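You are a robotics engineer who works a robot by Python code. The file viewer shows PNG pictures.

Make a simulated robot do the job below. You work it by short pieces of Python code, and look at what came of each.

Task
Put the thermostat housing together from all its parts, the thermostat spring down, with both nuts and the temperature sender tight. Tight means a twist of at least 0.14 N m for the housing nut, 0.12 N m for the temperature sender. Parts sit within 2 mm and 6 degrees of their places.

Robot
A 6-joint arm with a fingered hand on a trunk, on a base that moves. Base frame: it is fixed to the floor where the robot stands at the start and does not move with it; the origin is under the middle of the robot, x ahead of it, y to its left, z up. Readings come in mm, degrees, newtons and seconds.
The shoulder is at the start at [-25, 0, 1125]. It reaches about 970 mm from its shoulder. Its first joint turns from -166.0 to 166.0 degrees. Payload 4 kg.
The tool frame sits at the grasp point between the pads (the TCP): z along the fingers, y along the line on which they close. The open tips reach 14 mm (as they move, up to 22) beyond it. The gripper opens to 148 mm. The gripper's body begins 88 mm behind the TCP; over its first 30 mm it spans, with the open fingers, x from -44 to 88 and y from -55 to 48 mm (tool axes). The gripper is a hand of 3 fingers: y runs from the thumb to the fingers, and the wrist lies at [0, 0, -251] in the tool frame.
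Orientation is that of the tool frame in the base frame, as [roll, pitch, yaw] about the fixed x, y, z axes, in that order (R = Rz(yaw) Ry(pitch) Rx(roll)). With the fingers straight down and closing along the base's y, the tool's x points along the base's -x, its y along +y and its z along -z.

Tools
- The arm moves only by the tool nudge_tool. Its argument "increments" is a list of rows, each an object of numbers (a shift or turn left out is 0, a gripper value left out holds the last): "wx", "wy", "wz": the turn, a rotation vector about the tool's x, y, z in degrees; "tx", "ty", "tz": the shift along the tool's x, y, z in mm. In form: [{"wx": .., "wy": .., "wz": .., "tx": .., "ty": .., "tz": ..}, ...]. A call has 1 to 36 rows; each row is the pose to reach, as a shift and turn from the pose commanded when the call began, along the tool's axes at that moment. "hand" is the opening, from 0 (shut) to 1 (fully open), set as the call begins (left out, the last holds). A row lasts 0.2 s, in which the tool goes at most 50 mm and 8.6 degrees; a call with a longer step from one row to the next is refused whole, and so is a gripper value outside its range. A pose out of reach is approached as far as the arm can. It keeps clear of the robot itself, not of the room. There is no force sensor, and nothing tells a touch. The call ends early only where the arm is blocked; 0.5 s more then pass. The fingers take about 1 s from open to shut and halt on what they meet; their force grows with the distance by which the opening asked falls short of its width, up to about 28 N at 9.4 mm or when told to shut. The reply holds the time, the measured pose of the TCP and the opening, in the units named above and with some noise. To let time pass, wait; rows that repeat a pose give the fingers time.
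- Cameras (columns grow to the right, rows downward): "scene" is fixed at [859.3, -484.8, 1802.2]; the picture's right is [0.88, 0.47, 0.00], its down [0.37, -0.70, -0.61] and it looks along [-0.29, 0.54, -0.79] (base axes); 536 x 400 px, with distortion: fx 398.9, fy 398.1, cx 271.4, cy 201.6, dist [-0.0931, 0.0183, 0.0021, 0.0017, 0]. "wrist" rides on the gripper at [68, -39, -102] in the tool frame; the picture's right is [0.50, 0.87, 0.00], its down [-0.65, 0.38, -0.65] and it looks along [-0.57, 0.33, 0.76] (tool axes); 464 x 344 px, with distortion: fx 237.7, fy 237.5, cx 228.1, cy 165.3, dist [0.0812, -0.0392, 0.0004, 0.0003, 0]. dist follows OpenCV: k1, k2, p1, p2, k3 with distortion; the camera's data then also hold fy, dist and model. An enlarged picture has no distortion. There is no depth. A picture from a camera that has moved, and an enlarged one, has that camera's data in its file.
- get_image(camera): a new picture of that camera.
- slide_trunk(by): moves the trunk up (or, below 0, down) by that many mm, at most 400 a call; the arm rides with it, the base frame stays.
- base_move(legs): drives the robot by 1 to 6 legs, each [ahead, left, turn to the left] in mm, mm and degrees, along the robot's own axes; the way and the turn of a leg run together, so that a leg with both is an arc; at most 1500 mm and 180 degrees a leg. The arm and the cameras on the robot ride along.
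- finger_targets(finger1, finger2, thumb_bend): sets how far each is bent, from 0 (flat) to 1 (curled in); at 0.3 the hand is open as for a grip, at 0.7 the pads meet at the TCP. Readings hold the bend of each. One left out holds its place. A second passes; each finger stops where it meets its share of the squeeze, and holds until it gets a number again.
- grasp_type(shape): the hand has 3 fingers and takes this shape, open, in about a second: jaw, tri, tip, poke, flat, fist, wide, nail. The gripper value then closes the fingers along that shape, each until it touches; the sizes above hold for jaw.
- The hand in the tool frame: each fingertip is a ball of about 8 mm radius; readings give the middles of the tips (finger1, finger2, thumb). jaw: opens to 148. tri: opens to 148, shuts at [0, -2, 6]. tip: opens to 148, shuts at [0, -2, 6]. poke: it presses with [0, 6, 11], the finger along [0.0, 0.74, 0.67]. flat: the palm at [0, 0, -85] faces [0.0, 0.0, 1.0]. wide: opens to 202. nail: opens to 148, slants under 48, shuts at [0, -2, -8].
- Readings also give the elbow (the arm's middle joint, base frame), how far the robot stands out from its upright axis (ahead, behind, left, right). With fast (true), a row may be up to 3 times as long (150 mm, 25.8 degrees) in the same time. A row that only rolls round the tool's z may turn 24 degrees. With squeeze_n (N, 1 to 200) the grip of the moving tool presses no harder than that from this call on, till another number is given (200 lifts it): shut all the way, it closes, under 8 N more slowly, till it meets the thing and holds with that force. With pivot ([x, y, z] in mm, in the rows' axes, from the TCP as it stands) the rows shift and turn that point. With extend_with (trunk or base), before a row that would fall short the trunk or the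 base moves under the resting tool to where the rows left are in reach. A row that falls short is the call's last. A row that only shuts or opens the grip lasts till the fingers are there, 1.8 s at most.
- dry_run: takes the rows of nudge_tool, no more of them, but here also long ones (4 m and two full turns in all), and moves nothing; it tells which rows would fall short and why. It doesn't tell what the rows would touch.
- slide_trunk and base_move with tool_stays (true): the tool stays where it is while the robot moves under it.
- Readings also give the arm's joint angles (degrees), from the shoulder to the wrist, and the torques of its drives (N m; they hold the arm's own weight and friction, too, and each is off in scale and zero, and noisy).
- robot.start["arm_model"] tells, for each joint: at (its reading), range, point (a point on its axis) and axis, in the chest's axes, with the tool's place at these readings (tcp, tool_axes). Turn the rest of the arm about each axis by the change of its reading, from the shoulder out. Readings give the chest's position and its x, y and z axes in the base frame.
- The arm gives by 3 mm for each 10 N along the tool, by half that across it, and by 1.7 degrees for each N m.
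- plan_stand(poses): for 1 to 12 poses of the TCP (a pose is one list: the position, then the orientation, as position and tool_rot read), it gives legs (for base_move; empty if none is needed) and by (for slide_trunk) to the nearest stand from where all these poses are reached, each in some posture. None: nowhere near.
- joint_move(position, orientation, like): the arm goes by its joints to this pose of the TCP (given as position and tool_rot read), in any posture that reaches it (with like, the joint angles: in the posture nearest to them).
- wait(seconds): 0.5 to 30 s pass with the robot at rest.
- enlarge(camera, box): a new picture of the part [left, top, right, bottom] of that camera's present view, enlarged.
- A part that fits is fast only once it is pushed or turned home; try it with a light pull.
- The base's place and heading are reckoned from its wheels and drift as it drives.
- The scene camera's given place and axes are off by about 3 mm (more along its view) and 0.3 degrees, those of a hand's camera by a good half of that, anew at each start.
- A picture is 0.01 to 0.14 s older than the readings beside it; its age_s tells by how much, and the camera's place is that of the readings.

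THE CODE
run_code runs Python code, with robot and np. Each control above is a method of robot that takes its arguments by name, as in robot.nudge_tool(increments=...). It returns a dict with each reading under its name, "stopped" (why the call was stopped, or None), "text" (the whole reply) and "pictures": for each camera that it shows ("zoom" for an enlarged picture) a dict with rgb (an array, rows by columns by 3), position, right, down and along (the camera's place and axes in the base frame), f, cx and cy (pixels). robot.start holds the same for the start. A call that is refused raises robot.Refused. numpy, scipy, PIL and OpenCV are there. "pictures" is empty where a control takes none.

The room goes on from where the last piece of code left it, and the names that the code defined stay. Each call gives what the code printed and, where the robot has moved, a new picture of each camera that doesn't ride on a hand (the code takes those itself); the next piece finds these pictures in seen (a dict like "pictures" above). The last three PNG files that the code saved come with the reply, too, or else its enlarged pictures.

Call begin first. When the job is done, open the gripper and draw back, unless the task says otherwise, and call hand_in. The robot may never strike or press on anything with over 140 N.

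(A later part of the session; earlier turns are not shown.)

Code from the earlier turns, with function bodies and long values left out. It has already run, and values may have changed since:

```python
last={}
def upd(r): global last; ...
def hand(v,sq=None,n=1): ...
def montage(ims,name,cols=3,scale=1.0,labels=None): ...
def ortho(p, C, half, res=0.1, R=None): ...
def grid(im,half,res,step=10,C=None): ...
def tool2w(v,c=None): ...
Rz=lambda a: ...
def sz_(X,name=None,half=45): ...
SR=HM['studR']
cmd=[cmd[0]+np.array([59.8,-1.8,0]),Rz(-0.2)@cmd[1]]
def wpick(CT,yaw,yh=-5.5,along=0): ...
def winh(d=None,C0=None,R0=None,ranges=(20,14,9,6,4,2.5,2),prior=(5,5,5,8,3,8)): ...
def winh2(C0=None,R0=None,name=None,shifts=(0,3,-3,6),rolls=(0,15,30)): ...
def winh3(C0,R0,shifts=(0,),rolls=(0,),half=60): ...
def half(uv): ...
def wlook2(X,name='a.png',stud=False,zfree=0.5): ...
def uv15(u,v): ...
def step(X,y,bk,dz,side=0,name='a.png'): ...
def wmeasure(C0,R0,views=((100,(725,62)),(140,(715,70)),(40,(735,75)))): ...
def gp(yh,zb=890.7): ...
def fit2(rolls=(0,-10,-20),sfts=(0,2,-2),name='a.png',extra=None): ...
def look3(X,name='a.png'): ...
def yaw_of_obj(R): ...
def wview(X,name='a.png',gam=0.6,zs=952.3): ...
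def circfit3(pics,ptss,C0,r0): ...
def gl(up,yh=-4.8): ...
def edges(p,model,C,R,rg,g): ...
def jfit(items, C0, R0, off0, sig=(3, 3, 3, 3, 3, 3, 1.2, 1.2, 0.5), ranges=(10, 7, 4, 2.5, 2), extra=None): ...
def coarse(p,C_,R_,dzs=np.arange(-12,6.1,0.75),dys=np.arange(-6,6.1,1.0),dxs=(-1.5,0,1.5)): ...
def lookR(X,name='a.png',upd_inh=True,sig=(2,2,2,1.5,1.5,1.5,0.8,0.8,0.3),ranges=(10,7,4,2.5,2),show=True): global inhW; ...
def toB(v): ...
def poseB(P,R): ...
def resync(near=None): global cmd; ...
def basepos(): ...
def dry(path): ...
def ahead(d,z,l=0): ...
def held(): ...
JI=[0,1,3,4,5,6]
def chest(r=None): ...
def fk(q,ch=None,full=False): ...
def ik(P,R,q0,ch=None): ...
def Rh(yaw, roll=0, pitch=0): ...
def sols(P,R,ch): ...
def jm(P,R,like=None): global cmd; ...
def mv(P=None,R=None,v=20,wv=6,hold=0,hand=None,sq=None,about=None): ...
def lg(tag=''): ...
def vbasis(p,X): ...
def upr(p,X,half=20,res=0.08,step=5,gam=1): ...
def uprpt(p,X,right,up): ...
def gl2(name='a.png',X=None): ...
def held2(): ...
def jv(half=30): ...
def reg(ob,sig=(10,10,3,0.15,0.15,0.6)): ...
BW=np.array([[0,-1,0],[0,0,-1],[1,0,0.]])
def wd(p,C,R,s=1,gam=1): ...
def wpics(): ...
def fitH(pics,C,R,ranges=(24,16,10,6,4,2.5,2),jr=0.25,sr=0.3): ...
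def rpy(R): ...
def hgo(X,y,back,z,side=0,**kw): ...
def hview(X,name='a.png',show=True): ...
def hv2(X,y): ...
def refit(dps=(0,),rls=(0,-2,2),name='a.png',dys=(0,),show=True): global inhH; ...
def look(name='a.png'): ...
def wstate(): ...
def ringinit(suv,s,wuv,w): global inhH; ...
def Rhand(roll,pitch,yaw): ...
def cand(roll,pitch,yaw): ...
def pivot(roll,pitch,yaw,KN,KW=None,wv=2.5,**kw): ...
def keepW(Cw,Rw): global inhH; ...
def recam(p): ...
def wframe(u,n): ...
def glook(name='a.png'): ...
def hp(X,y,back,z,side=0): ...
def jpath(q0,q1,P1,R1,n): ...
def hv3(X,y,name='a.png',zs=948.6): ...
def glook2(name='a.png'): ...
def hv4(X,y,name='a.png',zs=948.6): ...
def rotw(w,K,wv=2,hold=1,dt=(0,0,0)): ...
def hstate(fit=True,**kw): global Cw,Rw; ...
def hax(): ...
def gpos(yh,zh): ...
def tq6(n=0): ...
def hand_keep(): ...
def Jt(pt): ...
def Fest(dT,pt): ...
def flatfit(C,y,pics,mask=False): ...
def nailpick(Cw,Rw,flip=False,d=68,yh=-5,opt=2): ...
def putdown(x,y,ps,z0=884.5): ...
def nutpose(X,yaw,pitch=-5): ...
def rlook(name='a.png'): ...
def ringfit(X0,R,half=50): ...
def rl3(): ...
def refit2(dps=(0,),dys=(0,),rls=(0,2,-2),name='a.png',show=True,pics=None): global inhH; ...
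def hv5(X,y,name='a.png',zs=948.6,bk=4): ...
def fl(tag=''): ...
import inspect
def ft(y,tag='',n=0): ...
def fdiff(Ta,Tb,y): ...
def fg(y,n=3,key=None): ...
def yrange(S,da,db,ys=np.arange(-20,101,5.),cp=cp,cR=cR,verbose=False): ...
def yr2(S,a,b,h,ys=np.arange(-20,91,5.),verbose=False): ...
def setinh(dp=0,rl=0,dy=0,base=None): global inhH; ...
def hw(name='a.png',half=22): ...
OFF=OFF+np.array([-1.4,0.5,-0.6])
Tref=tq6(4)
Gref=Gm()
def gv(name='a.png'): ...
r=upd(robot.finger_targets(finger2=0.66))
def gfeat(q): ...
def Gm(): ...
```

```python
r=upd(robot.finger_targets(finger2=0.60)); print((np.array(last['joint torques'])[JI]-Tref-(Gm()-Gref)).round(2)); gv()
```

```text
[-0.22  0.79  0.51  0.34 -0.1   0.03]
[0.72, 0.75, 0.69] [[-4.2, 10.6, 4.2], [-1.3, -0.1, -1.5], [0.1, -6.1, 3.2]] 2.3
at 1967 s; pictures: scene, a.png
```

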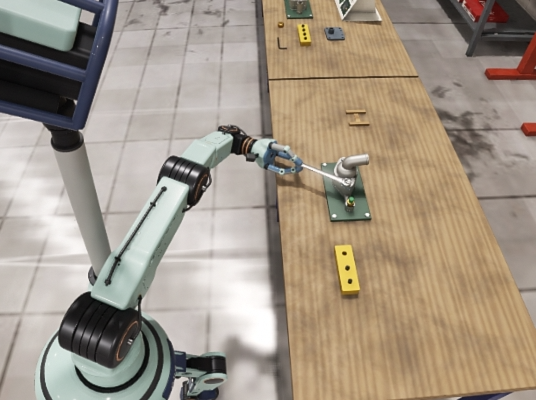

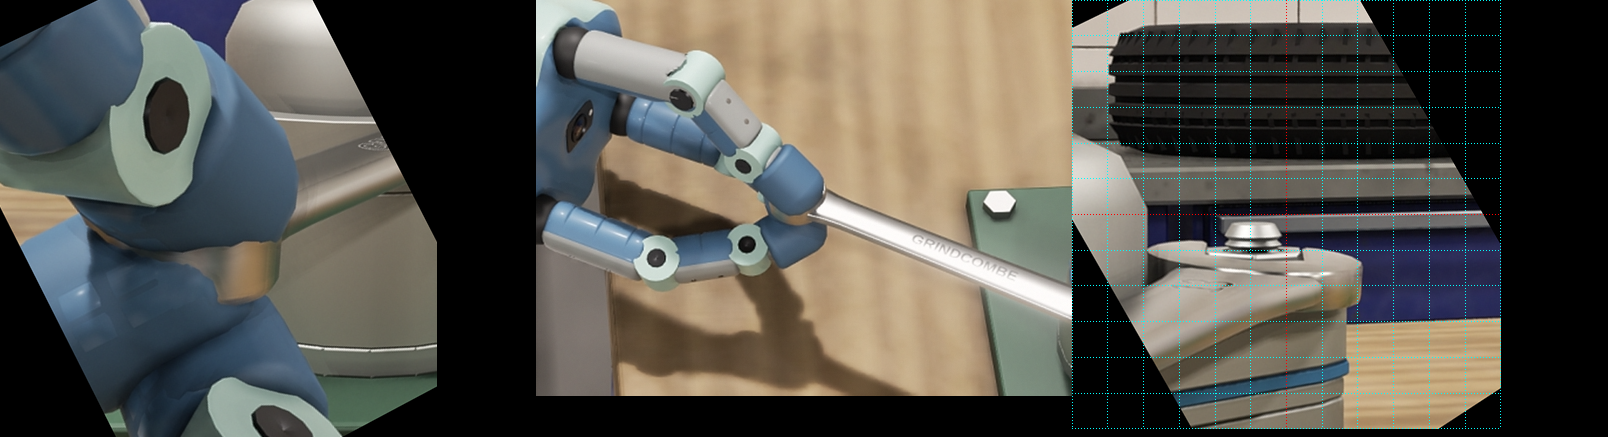

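```python
r=upd(robot.finger_targets(finger2=0.73,thumb_bend=0.665)); print((np.array(last['joint torques'])[JI]-Tref-(Gm()-Gref)).round(2)); gv()
```

```text
[ 0.7   0.08  0.14  0.33 -0.17 -0.06]
[0.75, 0.76, 0.66] [[-5.6, 6.2, 1.8], [-0.9, -5.7, -1.8], [-0.1, -17.0, 5.9]] 7.9
at 1968 s; pictures: scene, a.png
```

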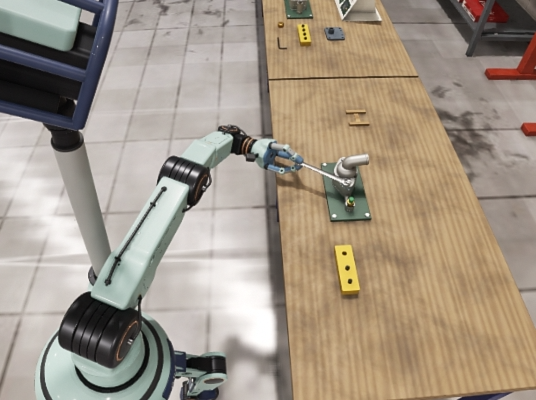

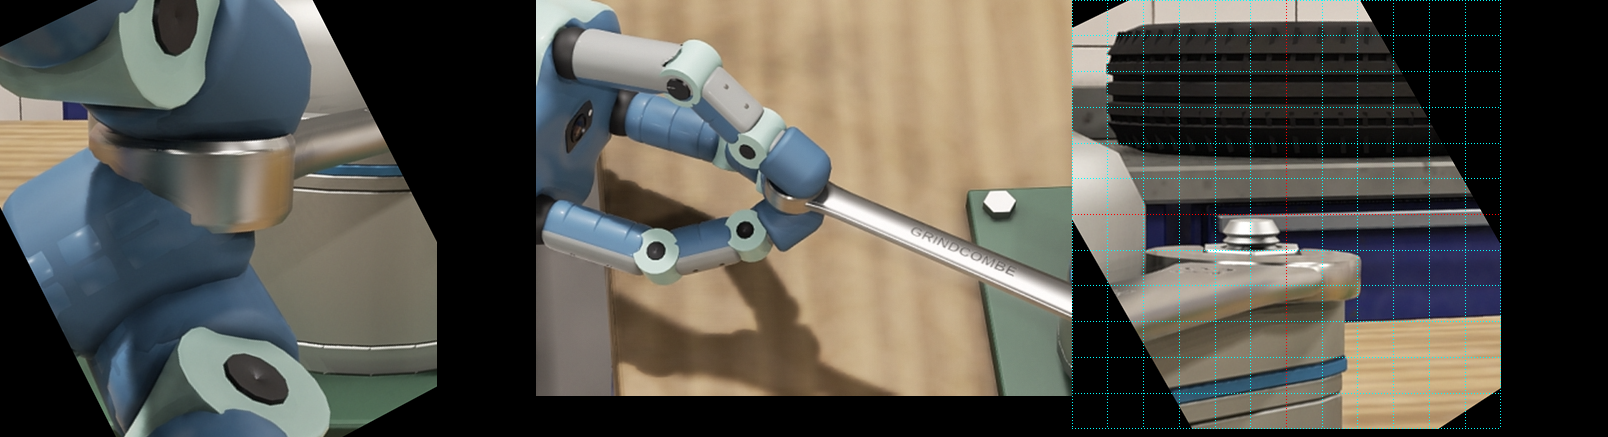

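```python
r=hand(0.045,sq=12,n=2); print(last['shape']); fg(-16.5,0,'x'); gv()
```

```text
jaw
y -16.5 Ftan 0.24 Fax 2.54 Fz 0.89 dT [ 1.77  0.44  0.36  0.16 -0.21 -0.01] r [11.9 10.9 10.9] err [ 0.1  0.6 -0.9]
[0.68, 0.69, 0.68] [[10.4, 5.7, 6.1], [-9.4, 5.6, 4.7], [-0.1, -10.9, 6.7]] 7.0
at 1969 s; pictures: scene, a.png
```

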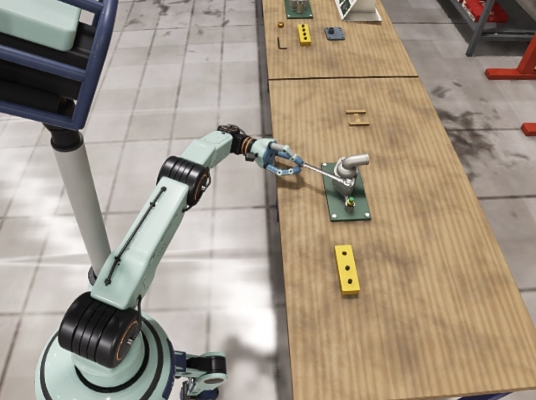

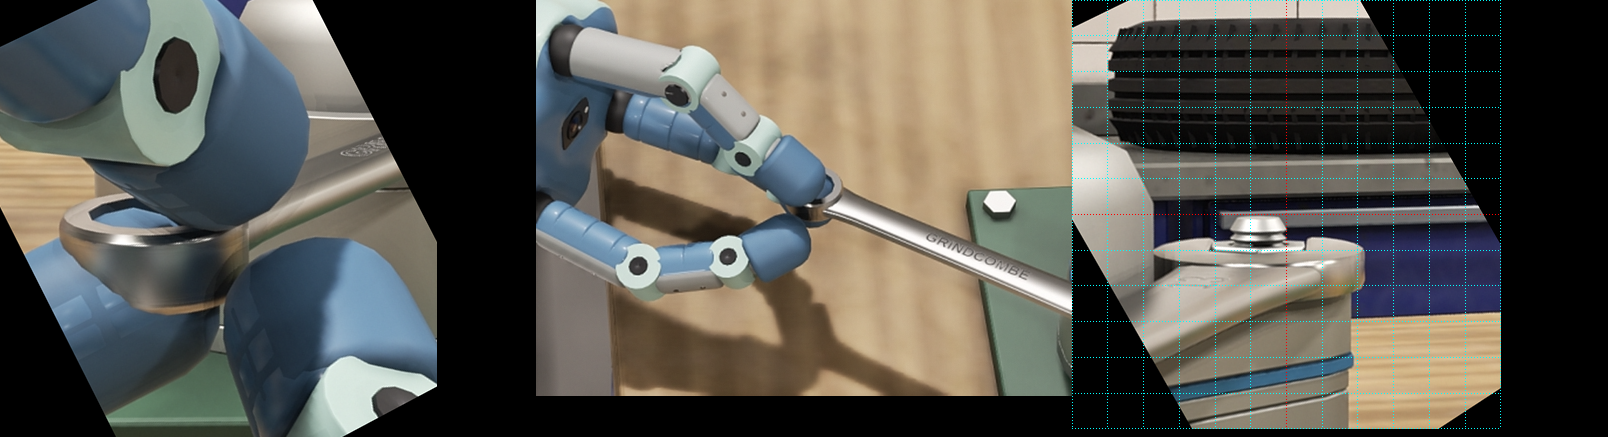

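```python
r=hand(0.008,sq=7,n=4); fg(-16.5,1,'x'); gv()
```

```text
y -16.5 Ftan -0.61 Fax 3.22 Fz 0.56 dT [2.31 0.25 0.38 0.2  0.01 0.01] r [ 6.4 10.7  8.3] err [ 0.1  0.9 -1. ]
[0.71, 0.69, 0.7] [[5.7, 2.8, 4.8], [-8.2, 6.9, 5.1], [0.1, -8.3, 5.4]] 2.1
at 1970 s; pictures: scene, a.png
```

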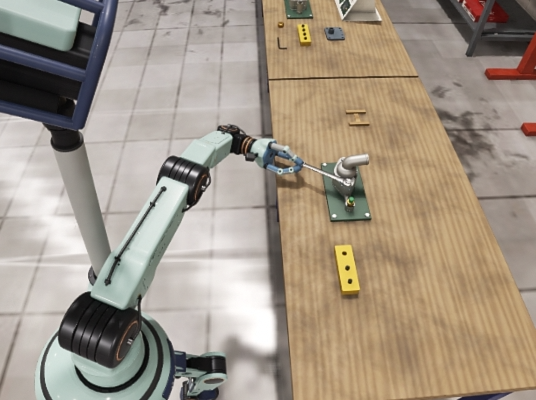

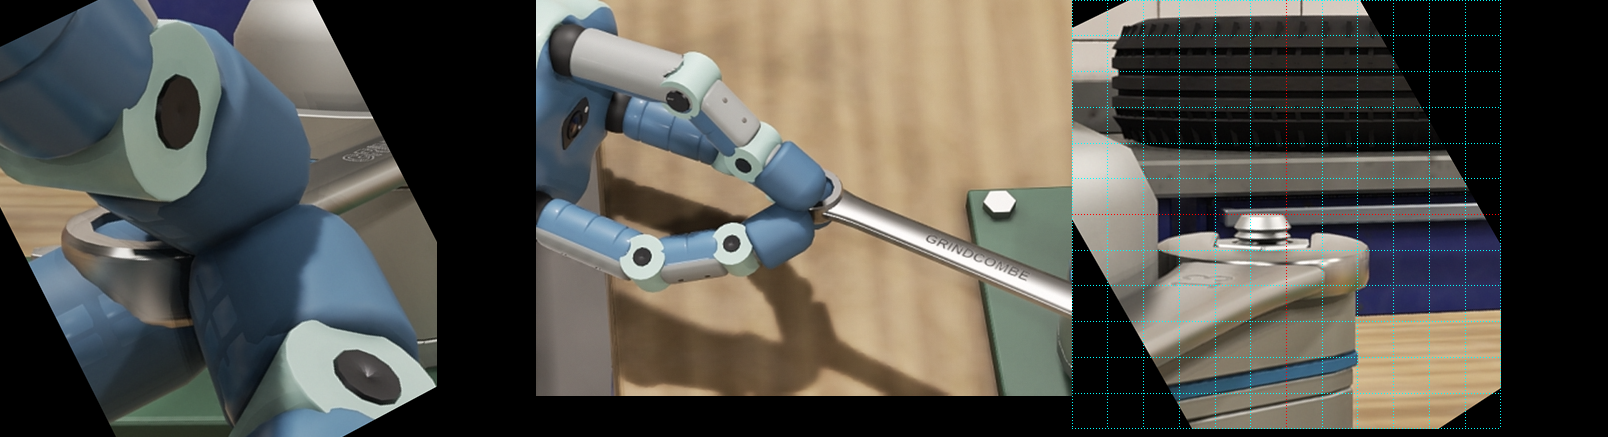

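```python
X=tool2w([0,-4,6]); s=sz_(X-OFF,None,33); Ry=Rz(-16.5-14.6)
o=grid(ortho(s,X-OFF,32,0.08,Ry),32,0.08,4); print(X, rpy(cmd[1]@BW) if False else '')
M=np.r_[SR[:2],948.6]; s2=sz_(M,None,33); o2=grid(ortho(s2,M-4*Rz(-16.5)[:,0],24,0.06,Rz(-16.5)),24,0.06,4)
montage([o,o2],'a.png',2); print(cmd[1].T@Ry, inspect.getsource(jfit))
```

```text
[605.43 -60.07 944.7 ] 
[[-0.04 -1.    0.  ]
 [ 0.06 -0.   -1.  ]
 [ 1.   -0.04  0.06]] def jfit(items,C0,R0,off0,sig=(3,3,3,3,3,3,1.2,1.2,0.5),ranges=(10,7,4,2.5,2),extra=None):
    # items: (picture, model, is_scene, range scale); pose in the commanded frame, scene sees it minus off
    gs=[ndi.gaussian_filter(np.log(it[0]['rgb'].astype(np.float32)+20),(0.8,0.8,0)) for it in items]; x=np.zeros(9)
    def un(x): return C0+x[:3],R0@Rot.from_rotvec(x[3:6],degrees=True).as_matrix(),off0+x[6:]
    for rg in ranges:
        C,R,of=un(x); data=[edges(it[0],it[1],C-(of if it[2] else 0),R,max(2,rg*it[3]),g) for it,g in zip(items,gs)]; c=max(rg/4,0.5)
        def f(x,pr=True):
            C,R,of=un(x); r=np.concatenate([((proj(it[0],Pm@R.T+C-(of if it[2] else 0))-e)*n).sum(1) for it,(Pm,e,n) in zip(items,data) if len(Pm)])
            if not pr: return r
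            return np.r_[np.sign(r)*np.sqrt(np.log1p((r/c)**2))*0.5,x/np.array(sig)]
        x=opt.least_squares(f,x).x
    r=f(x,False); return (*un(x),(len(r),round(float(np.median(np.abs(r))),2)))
at 1970 s; pictures: a.png
```

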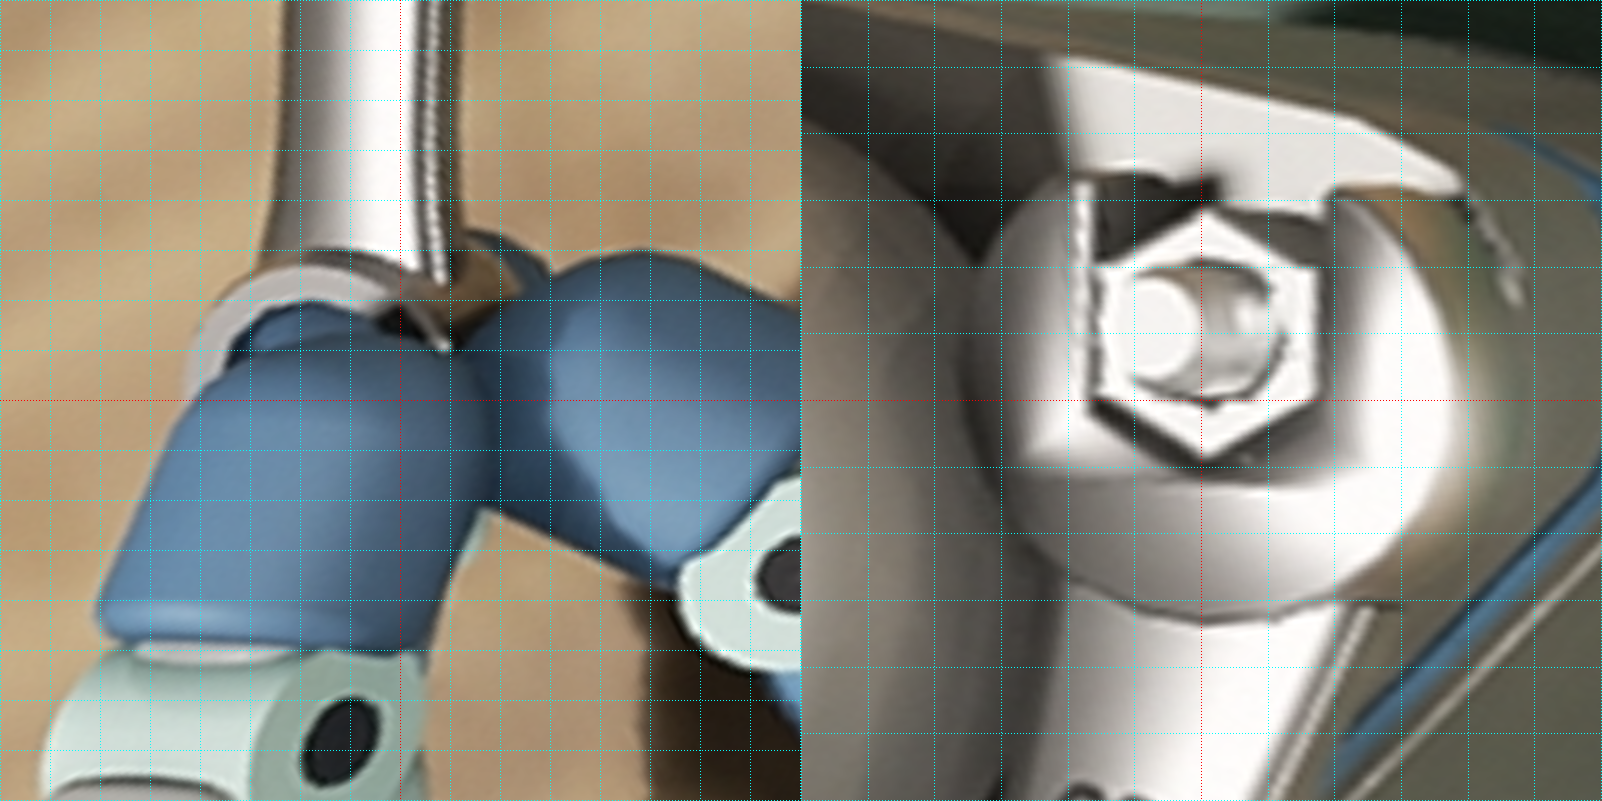

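```python
hgo(SR,-16.5,4.6,948.0,side=0.25,v=2); fg(-16.5,1,'x')
upd(robot.nudge_tool(increments=[{'tx':0}]*3,squeeze_n=12)); fg(-16.5,1,'x'); p0,_=hv5(SR,-16.5,'c.png')
hgo(SR,-16.5,4.6,950.0,side=0.25,v=1); fg(-16.5,1,'x'); hv5(SR,-16.5,'b.png'); gv()
```

```text
y -16.5 Ftan 0.14 Fax -0.05 Fz 0.80 dT [ 0.03  0.29  0.58  0.14 -0.14  0.01] r [ 6.4 10.7  8.3] err [ 1.9  0.2 -1.1]
y -16.5 Ftan -0.34 Fax -0.47 Fz 0.57 dT [-0.2   0.36  0.54  0.14  0.01  0.01] r [ 5.2 10.7  6.7] err [ 1.9  0.3 -1.1]
y -16.5 Ftan -0.20 Fax -1.38 Fz 0.56 dT [-0.81  0.64  0.46  0.1  -0.01  0.01] r [ 5.2 10.7  6.7] err [ 0.6  0.  -2.4]
[0.71, 0.69, 0.7] [[4.8, 2.1, 4.6], [-8.2, 6.9, 5.1], [0.7, -6.7, 4.8]] 2.9
at 1974 s; pictures: scene, c.png, b.png, a.png
```

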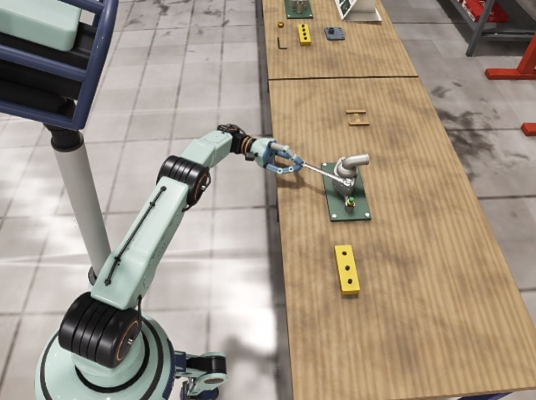

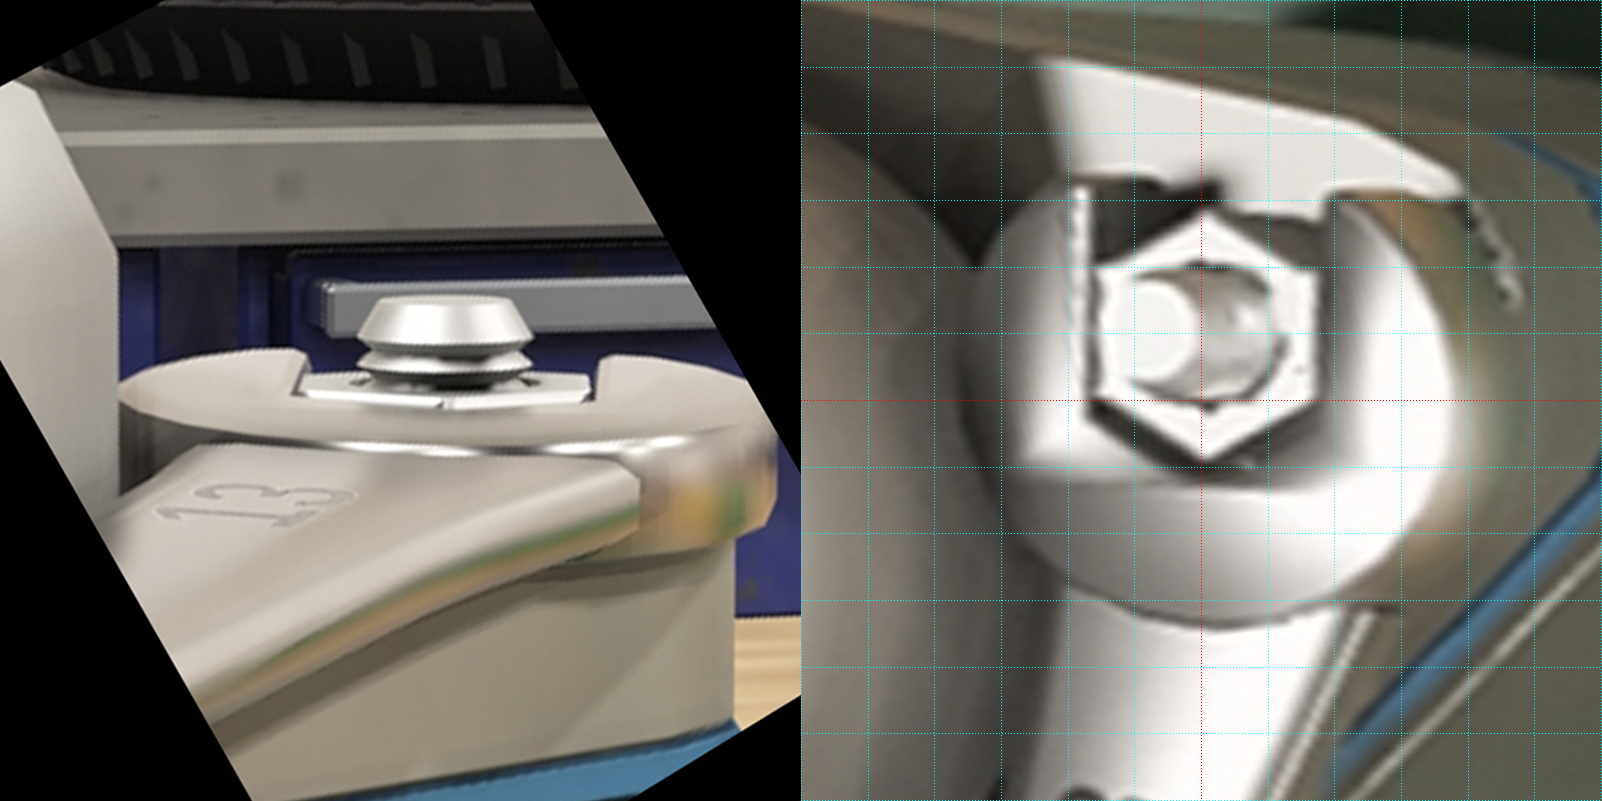

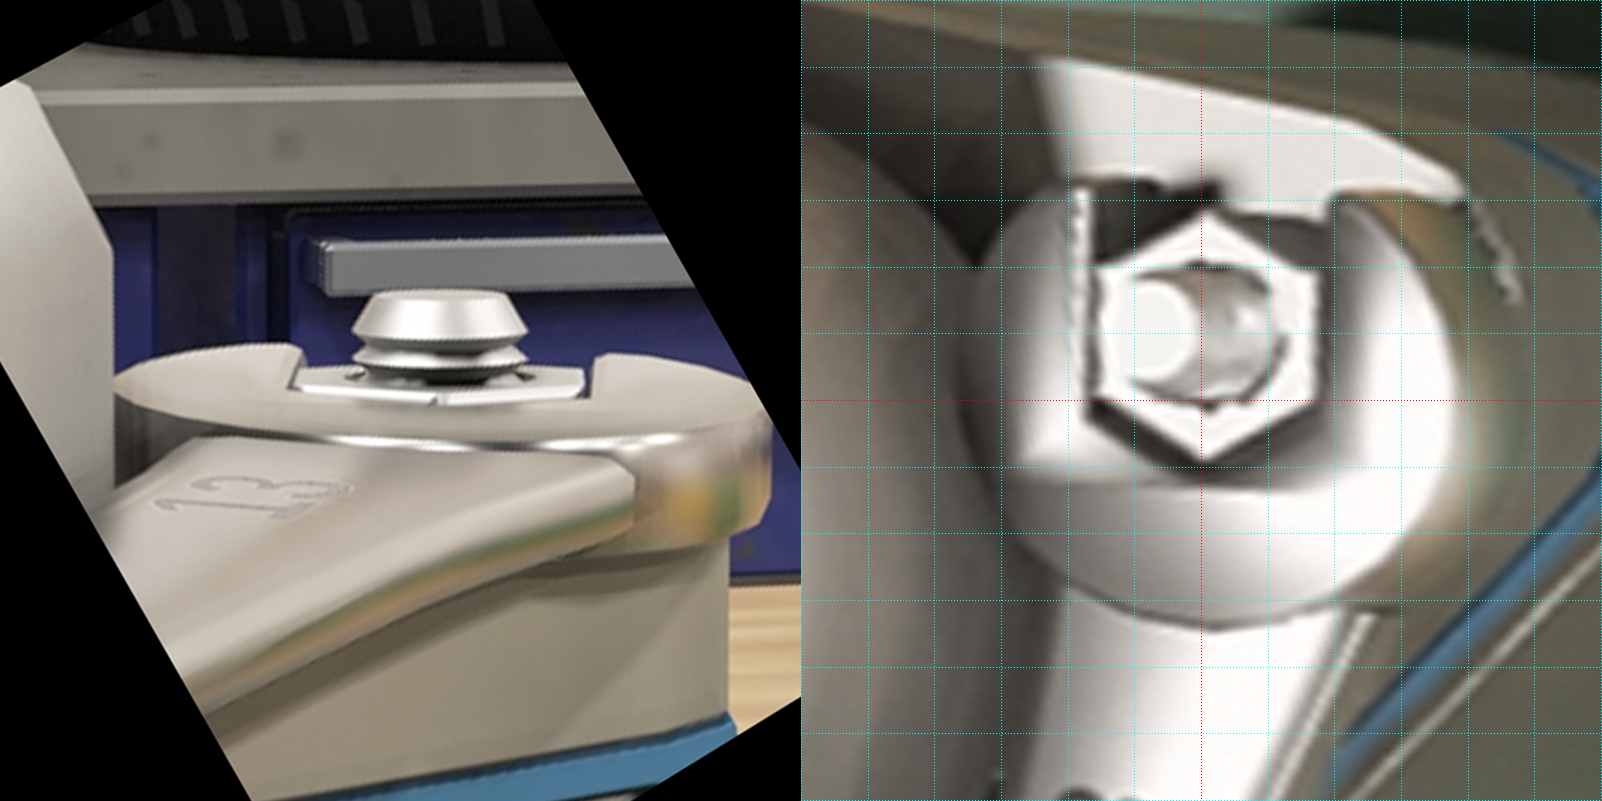

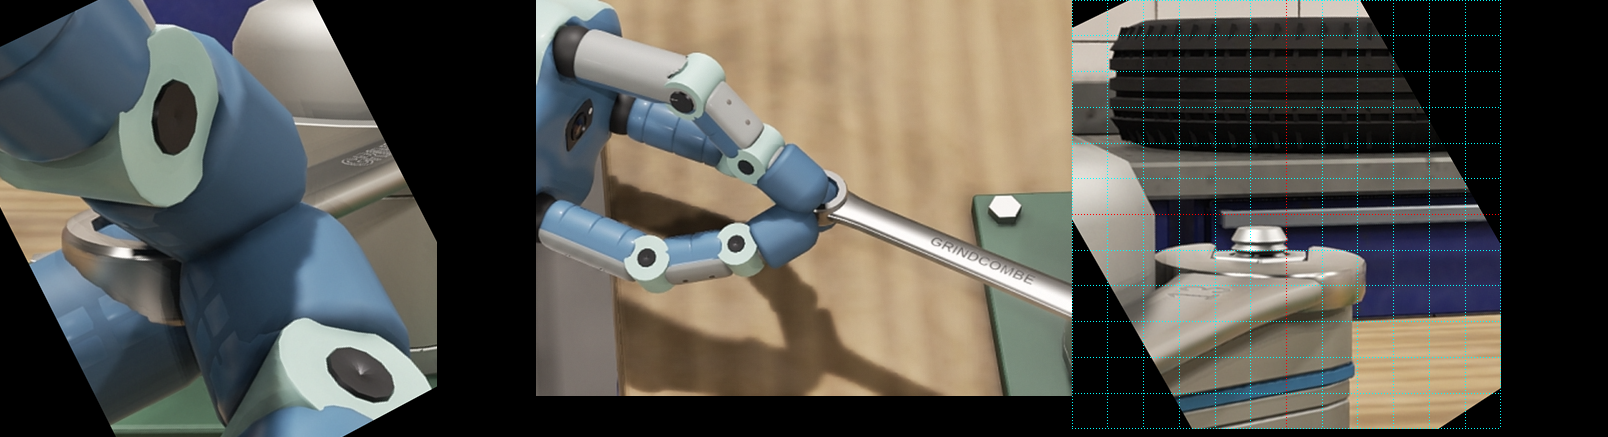

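```python
hgo(SR,-16.5,2.6,949.0,side=0.25,v=1.5); fg(-16.5,0,'x')
upd(robot.nudge_tool(increments=[{'tx':0}],squeeze_n=6))
r=upd(robot.finger_targets(finger1=0.665,thumb_bend=0.665)); gv()
```

```text
y -16.5 Ftan -0.45 Fax 3.31 Fz 0.09 dT [ 2.31  0.16 -0.01  0.09  0.04 -0.02] r [ 5.2 10.   6.7] err [-0.1 -0.  -1. ]
[0.68, 0.7, 0.66] [[9.7, 6.9, 5.5], [-8.4, 6.1, 4.2], [-0.3, -14.8, 5.6]] 9.0
at 1976 s; pictures: scene, a.png
```

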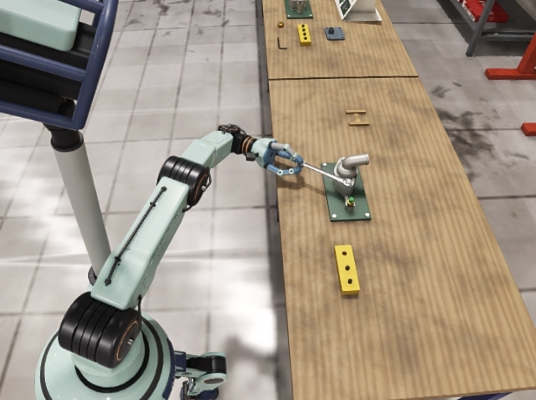

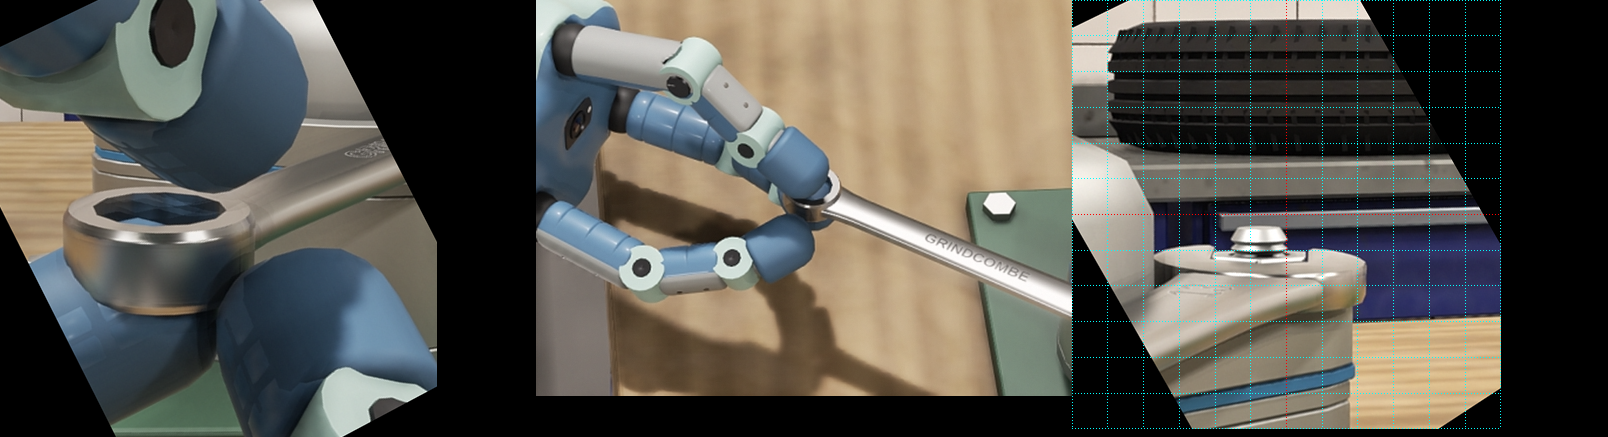

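```python
r=upd(robot.finger_targets(finger1=0.63,thumb_bend=0.63)); print(last['bend'],last['fingertips'])
r=upd(robot.finger_targets(finger2=0.725)); gv()
```

```text
[0.63, 0.7, 0.63] [[18.4, 9.9, 5.4], [-8.4, 6.1, 4.2], [0.2, -22.2, 5.8]]
[0.63, 0.72, 0.63] [[18.4, 9.9, 5.4], [-5.5, 1.9, 2.7], [0.2, -22.2, 5.8]] 20.8
at 1979 s; pictures: scene, a.png
```

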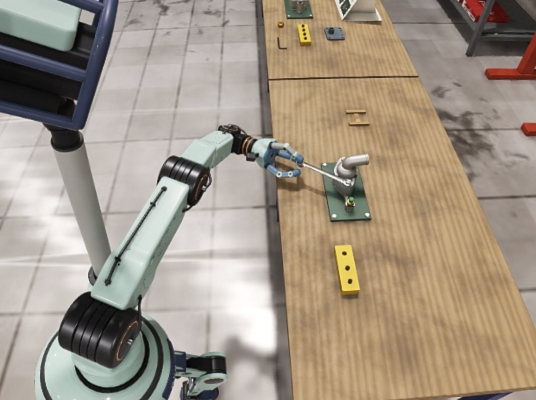

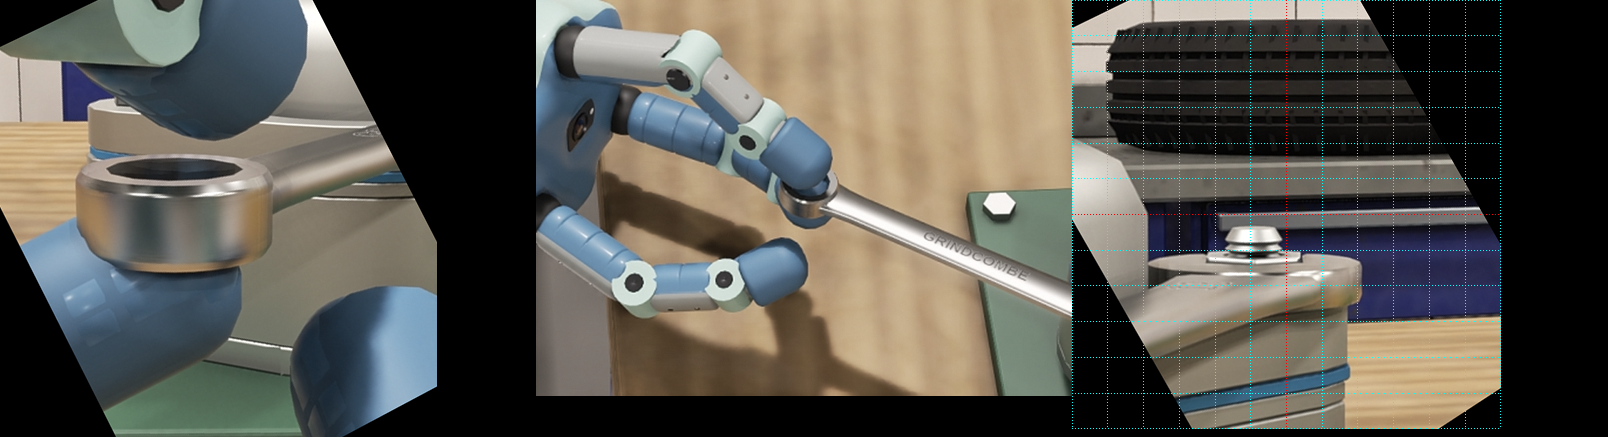

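```python
r=upd(robot.finger_targets(finger2=0.745)); gv()
```

```text
[0.63, 0.72, 0.63] [[18.4, 9.9, 5.4], [-3.7, -0.4, 2.9], [0.2, -22.2, 5.8]] 20.8
at 1981 s; pictures: scene, a.png
```

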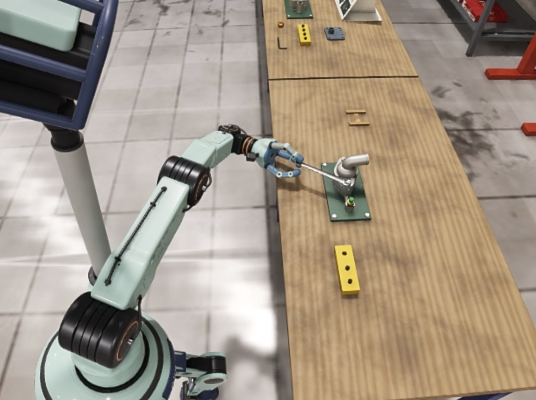

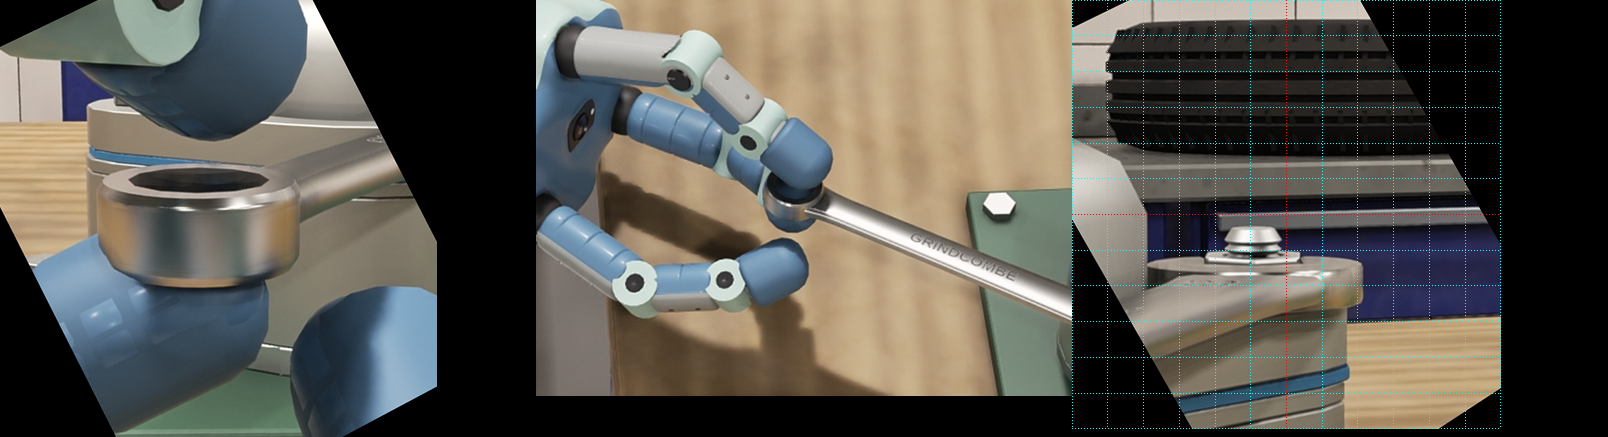

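```python
r=upd(robot.finger_targets(thumb_bend=0.70)); gv('b.png')
r=upd(robot.finger_targets(finger1=0.69)); gv()
```

```text
[0.63, 0.74, 0.69] [[18.4, 9.9, 5.4], [0.4, 1.6, 0.3], [0.1, -13.1, 7.7]] 14.1
[0.65, 0.74, 0.69] [[14.1, 8.8, 5.6], [0.2, 2.8, 0.6], [-0.4, -10.5, 6.1]] 8.4
at 1983 s; pictures: scene, b.png, a.png
```

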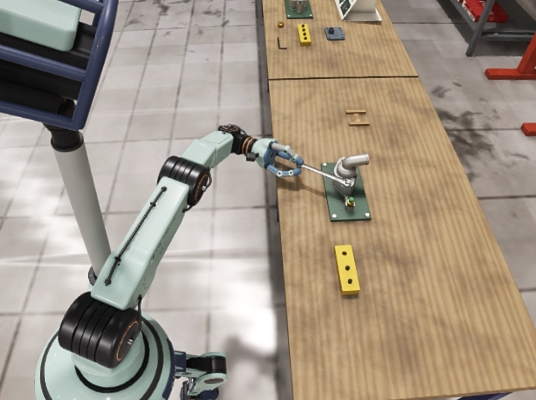

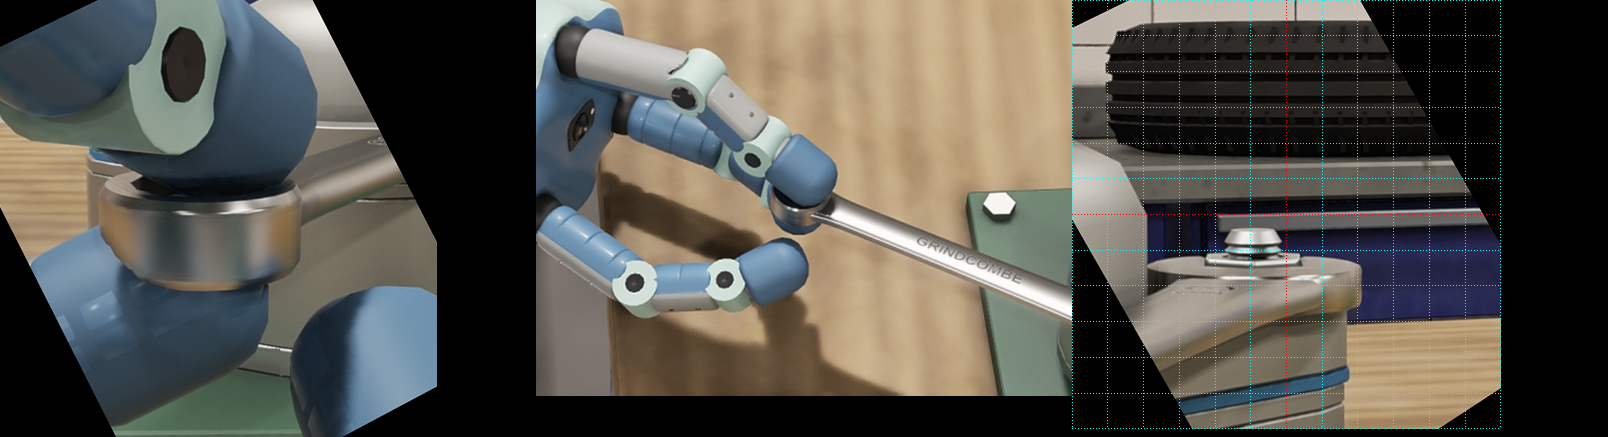

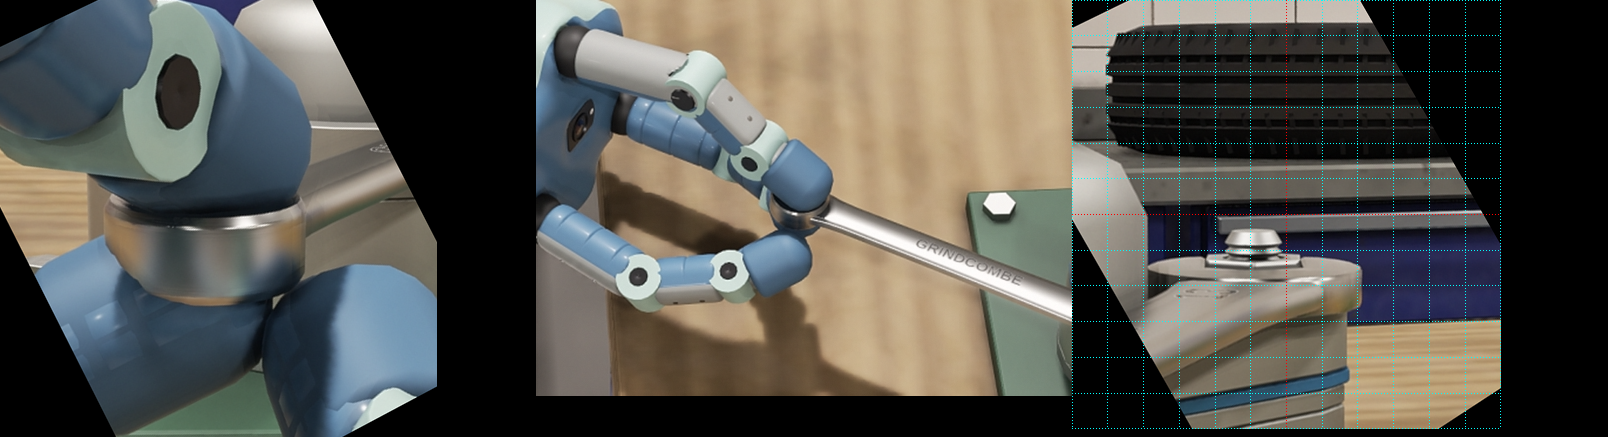

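```python
r=upd(robot.finger_targets(finger1=0.70,finger2=0.72,thumb_bend=0.71)); gv('b.png')
r=upd(robot.finger_targets(finger1=0.705,finger2=0.70,thumb_bend=0.71)); gv()
```

```text
[0.65, 0.72, 0.7] [[13.8, 8.9, 7.5], [-1.0, 5.6, 2.3], [0.3, -6.7, 5.9]] 5.9
[0.65, 0.71, 0.7] [[13.2, 8.3, 7.7], [-3.6, 8.8, 3.2], [0.1, -6.5, 5.2]] 5.9
at 1985 s; pictures: scene, b.png, a.png
```

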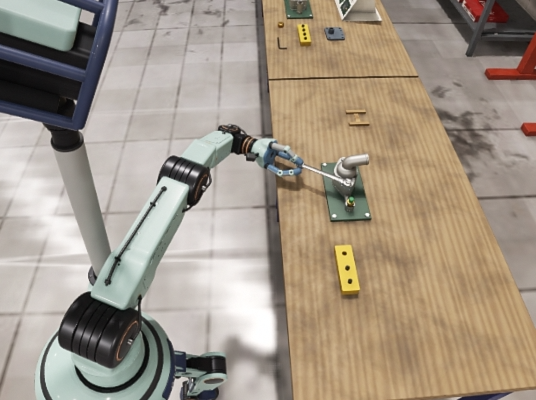

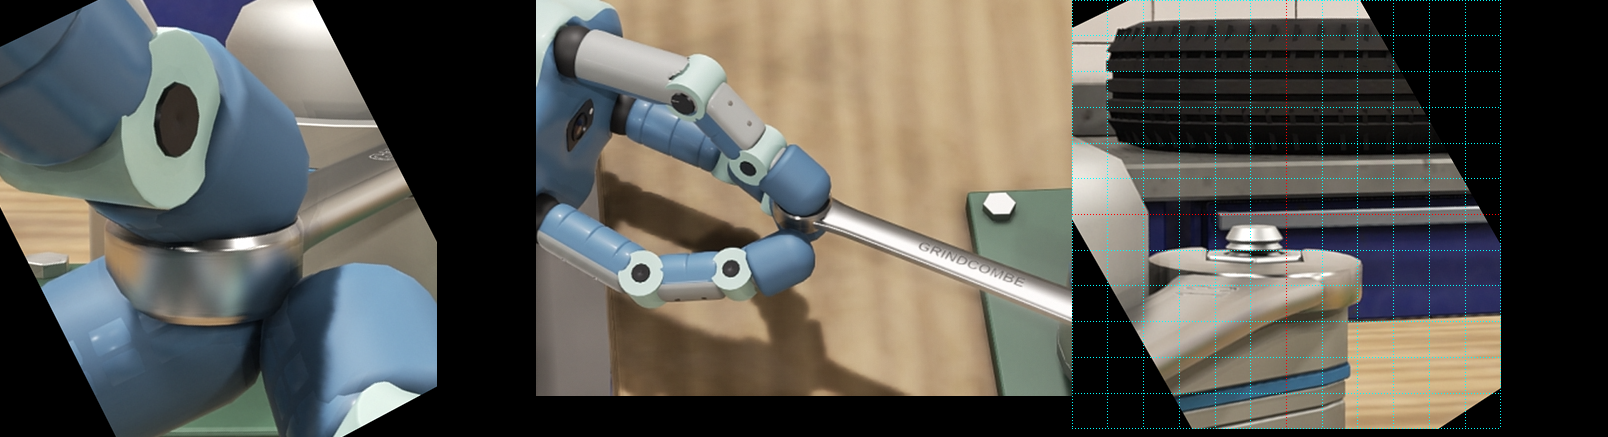

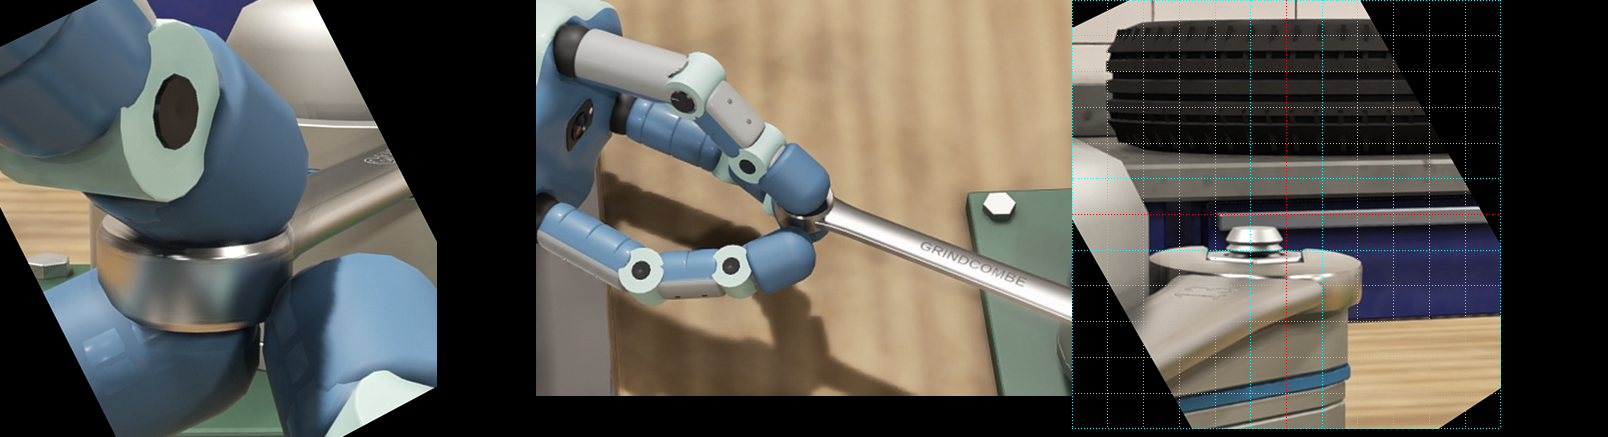

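```python
r=upd(robot.finger_targets(finger2=0.675)); gv('b.png')
```

```text
[0.65, 0.71, 0.7] [[14.1, 6.4, 8.0], [-4.1, 8.7, 2.2], [0.1, -6.5, 5.2]] 4.5
at 1986 s; pictures: scene, b.png
```

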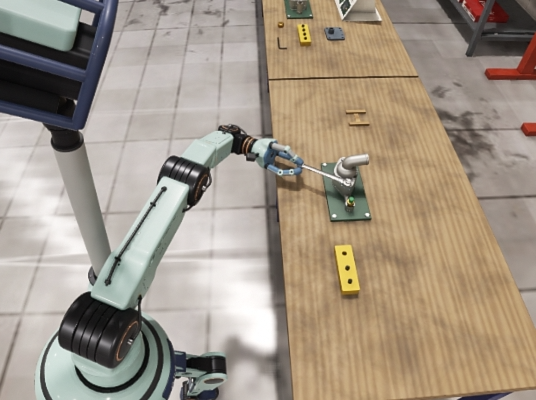

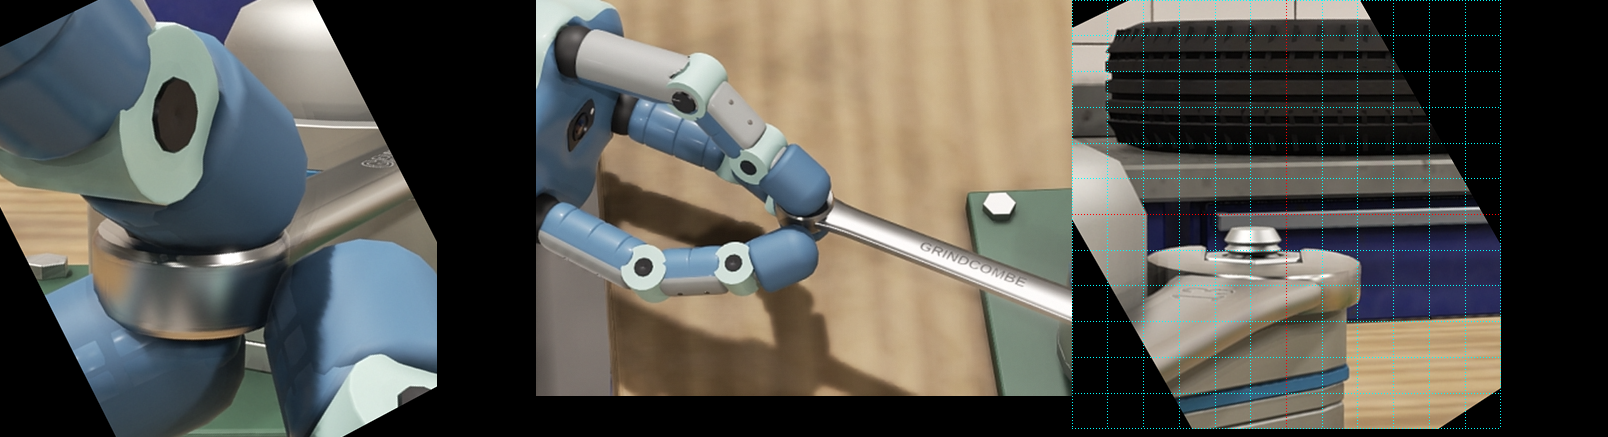

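```python
r=upd(robot.finger_targets(finger1=0.63)); print(last['bend'],last['fingertips'])
r=upd(robot.finger_targets(finger2=0.75,thumb_bend=0.655)); gv()
```

```text
[0.63, 0.68, 0.7] [[16.8, 8.4, 7.7], [-9.2, 11.0, 3.8], [0.1, -6.5, 5.2]]
[0.63, 0.72, 0.65] [[16.8, 8.4, 7.7], [-5.9, 2.8, 1.7], [-0.1, -15.9, 4.4]] 15.1
at 1988 s; pictures: scene, a.png
```

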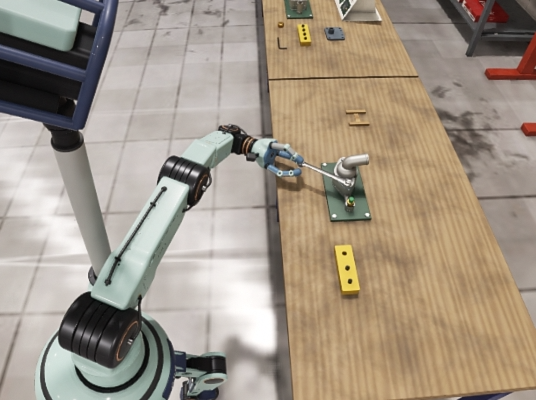

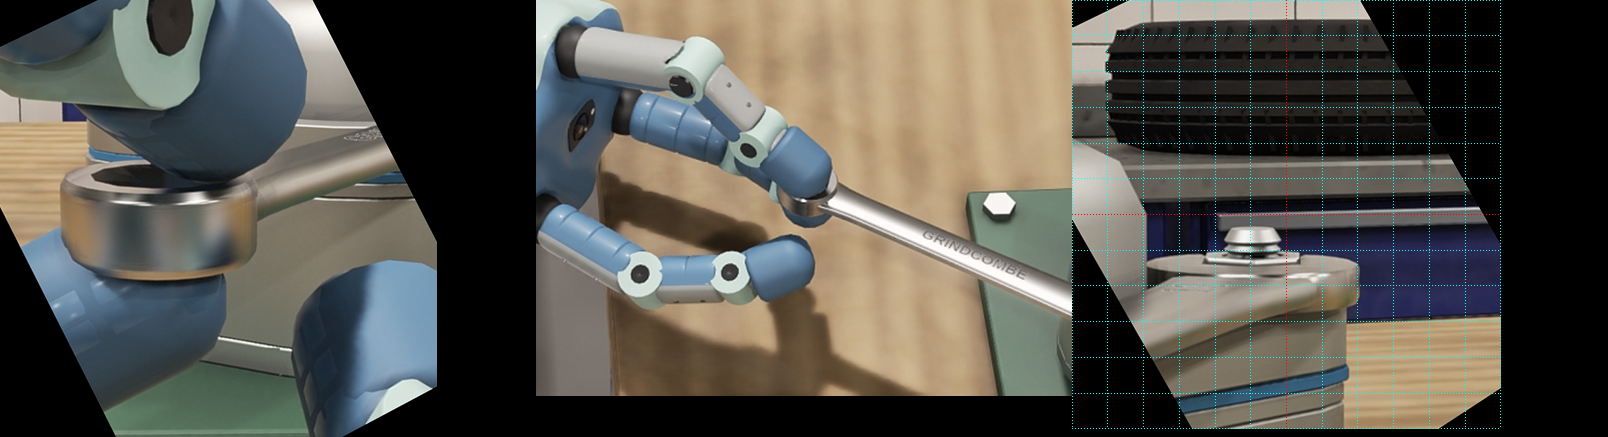

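```python
r=upd(robot.finger_targets(thumb_bend=0.635)); 
r=upd(robot.finger_targets(finger2=0.755)); upd(robot.wait(seconds=0.6)); gv()
```

```text
[0.63, 0.75, 0.63] [[16.8, 8.4, 7.7], [2.2, 0.9, -1.8], [-0.7, -20.0, 6.3]] 18.6
at 1991 s; pictures: scene, a.png
```

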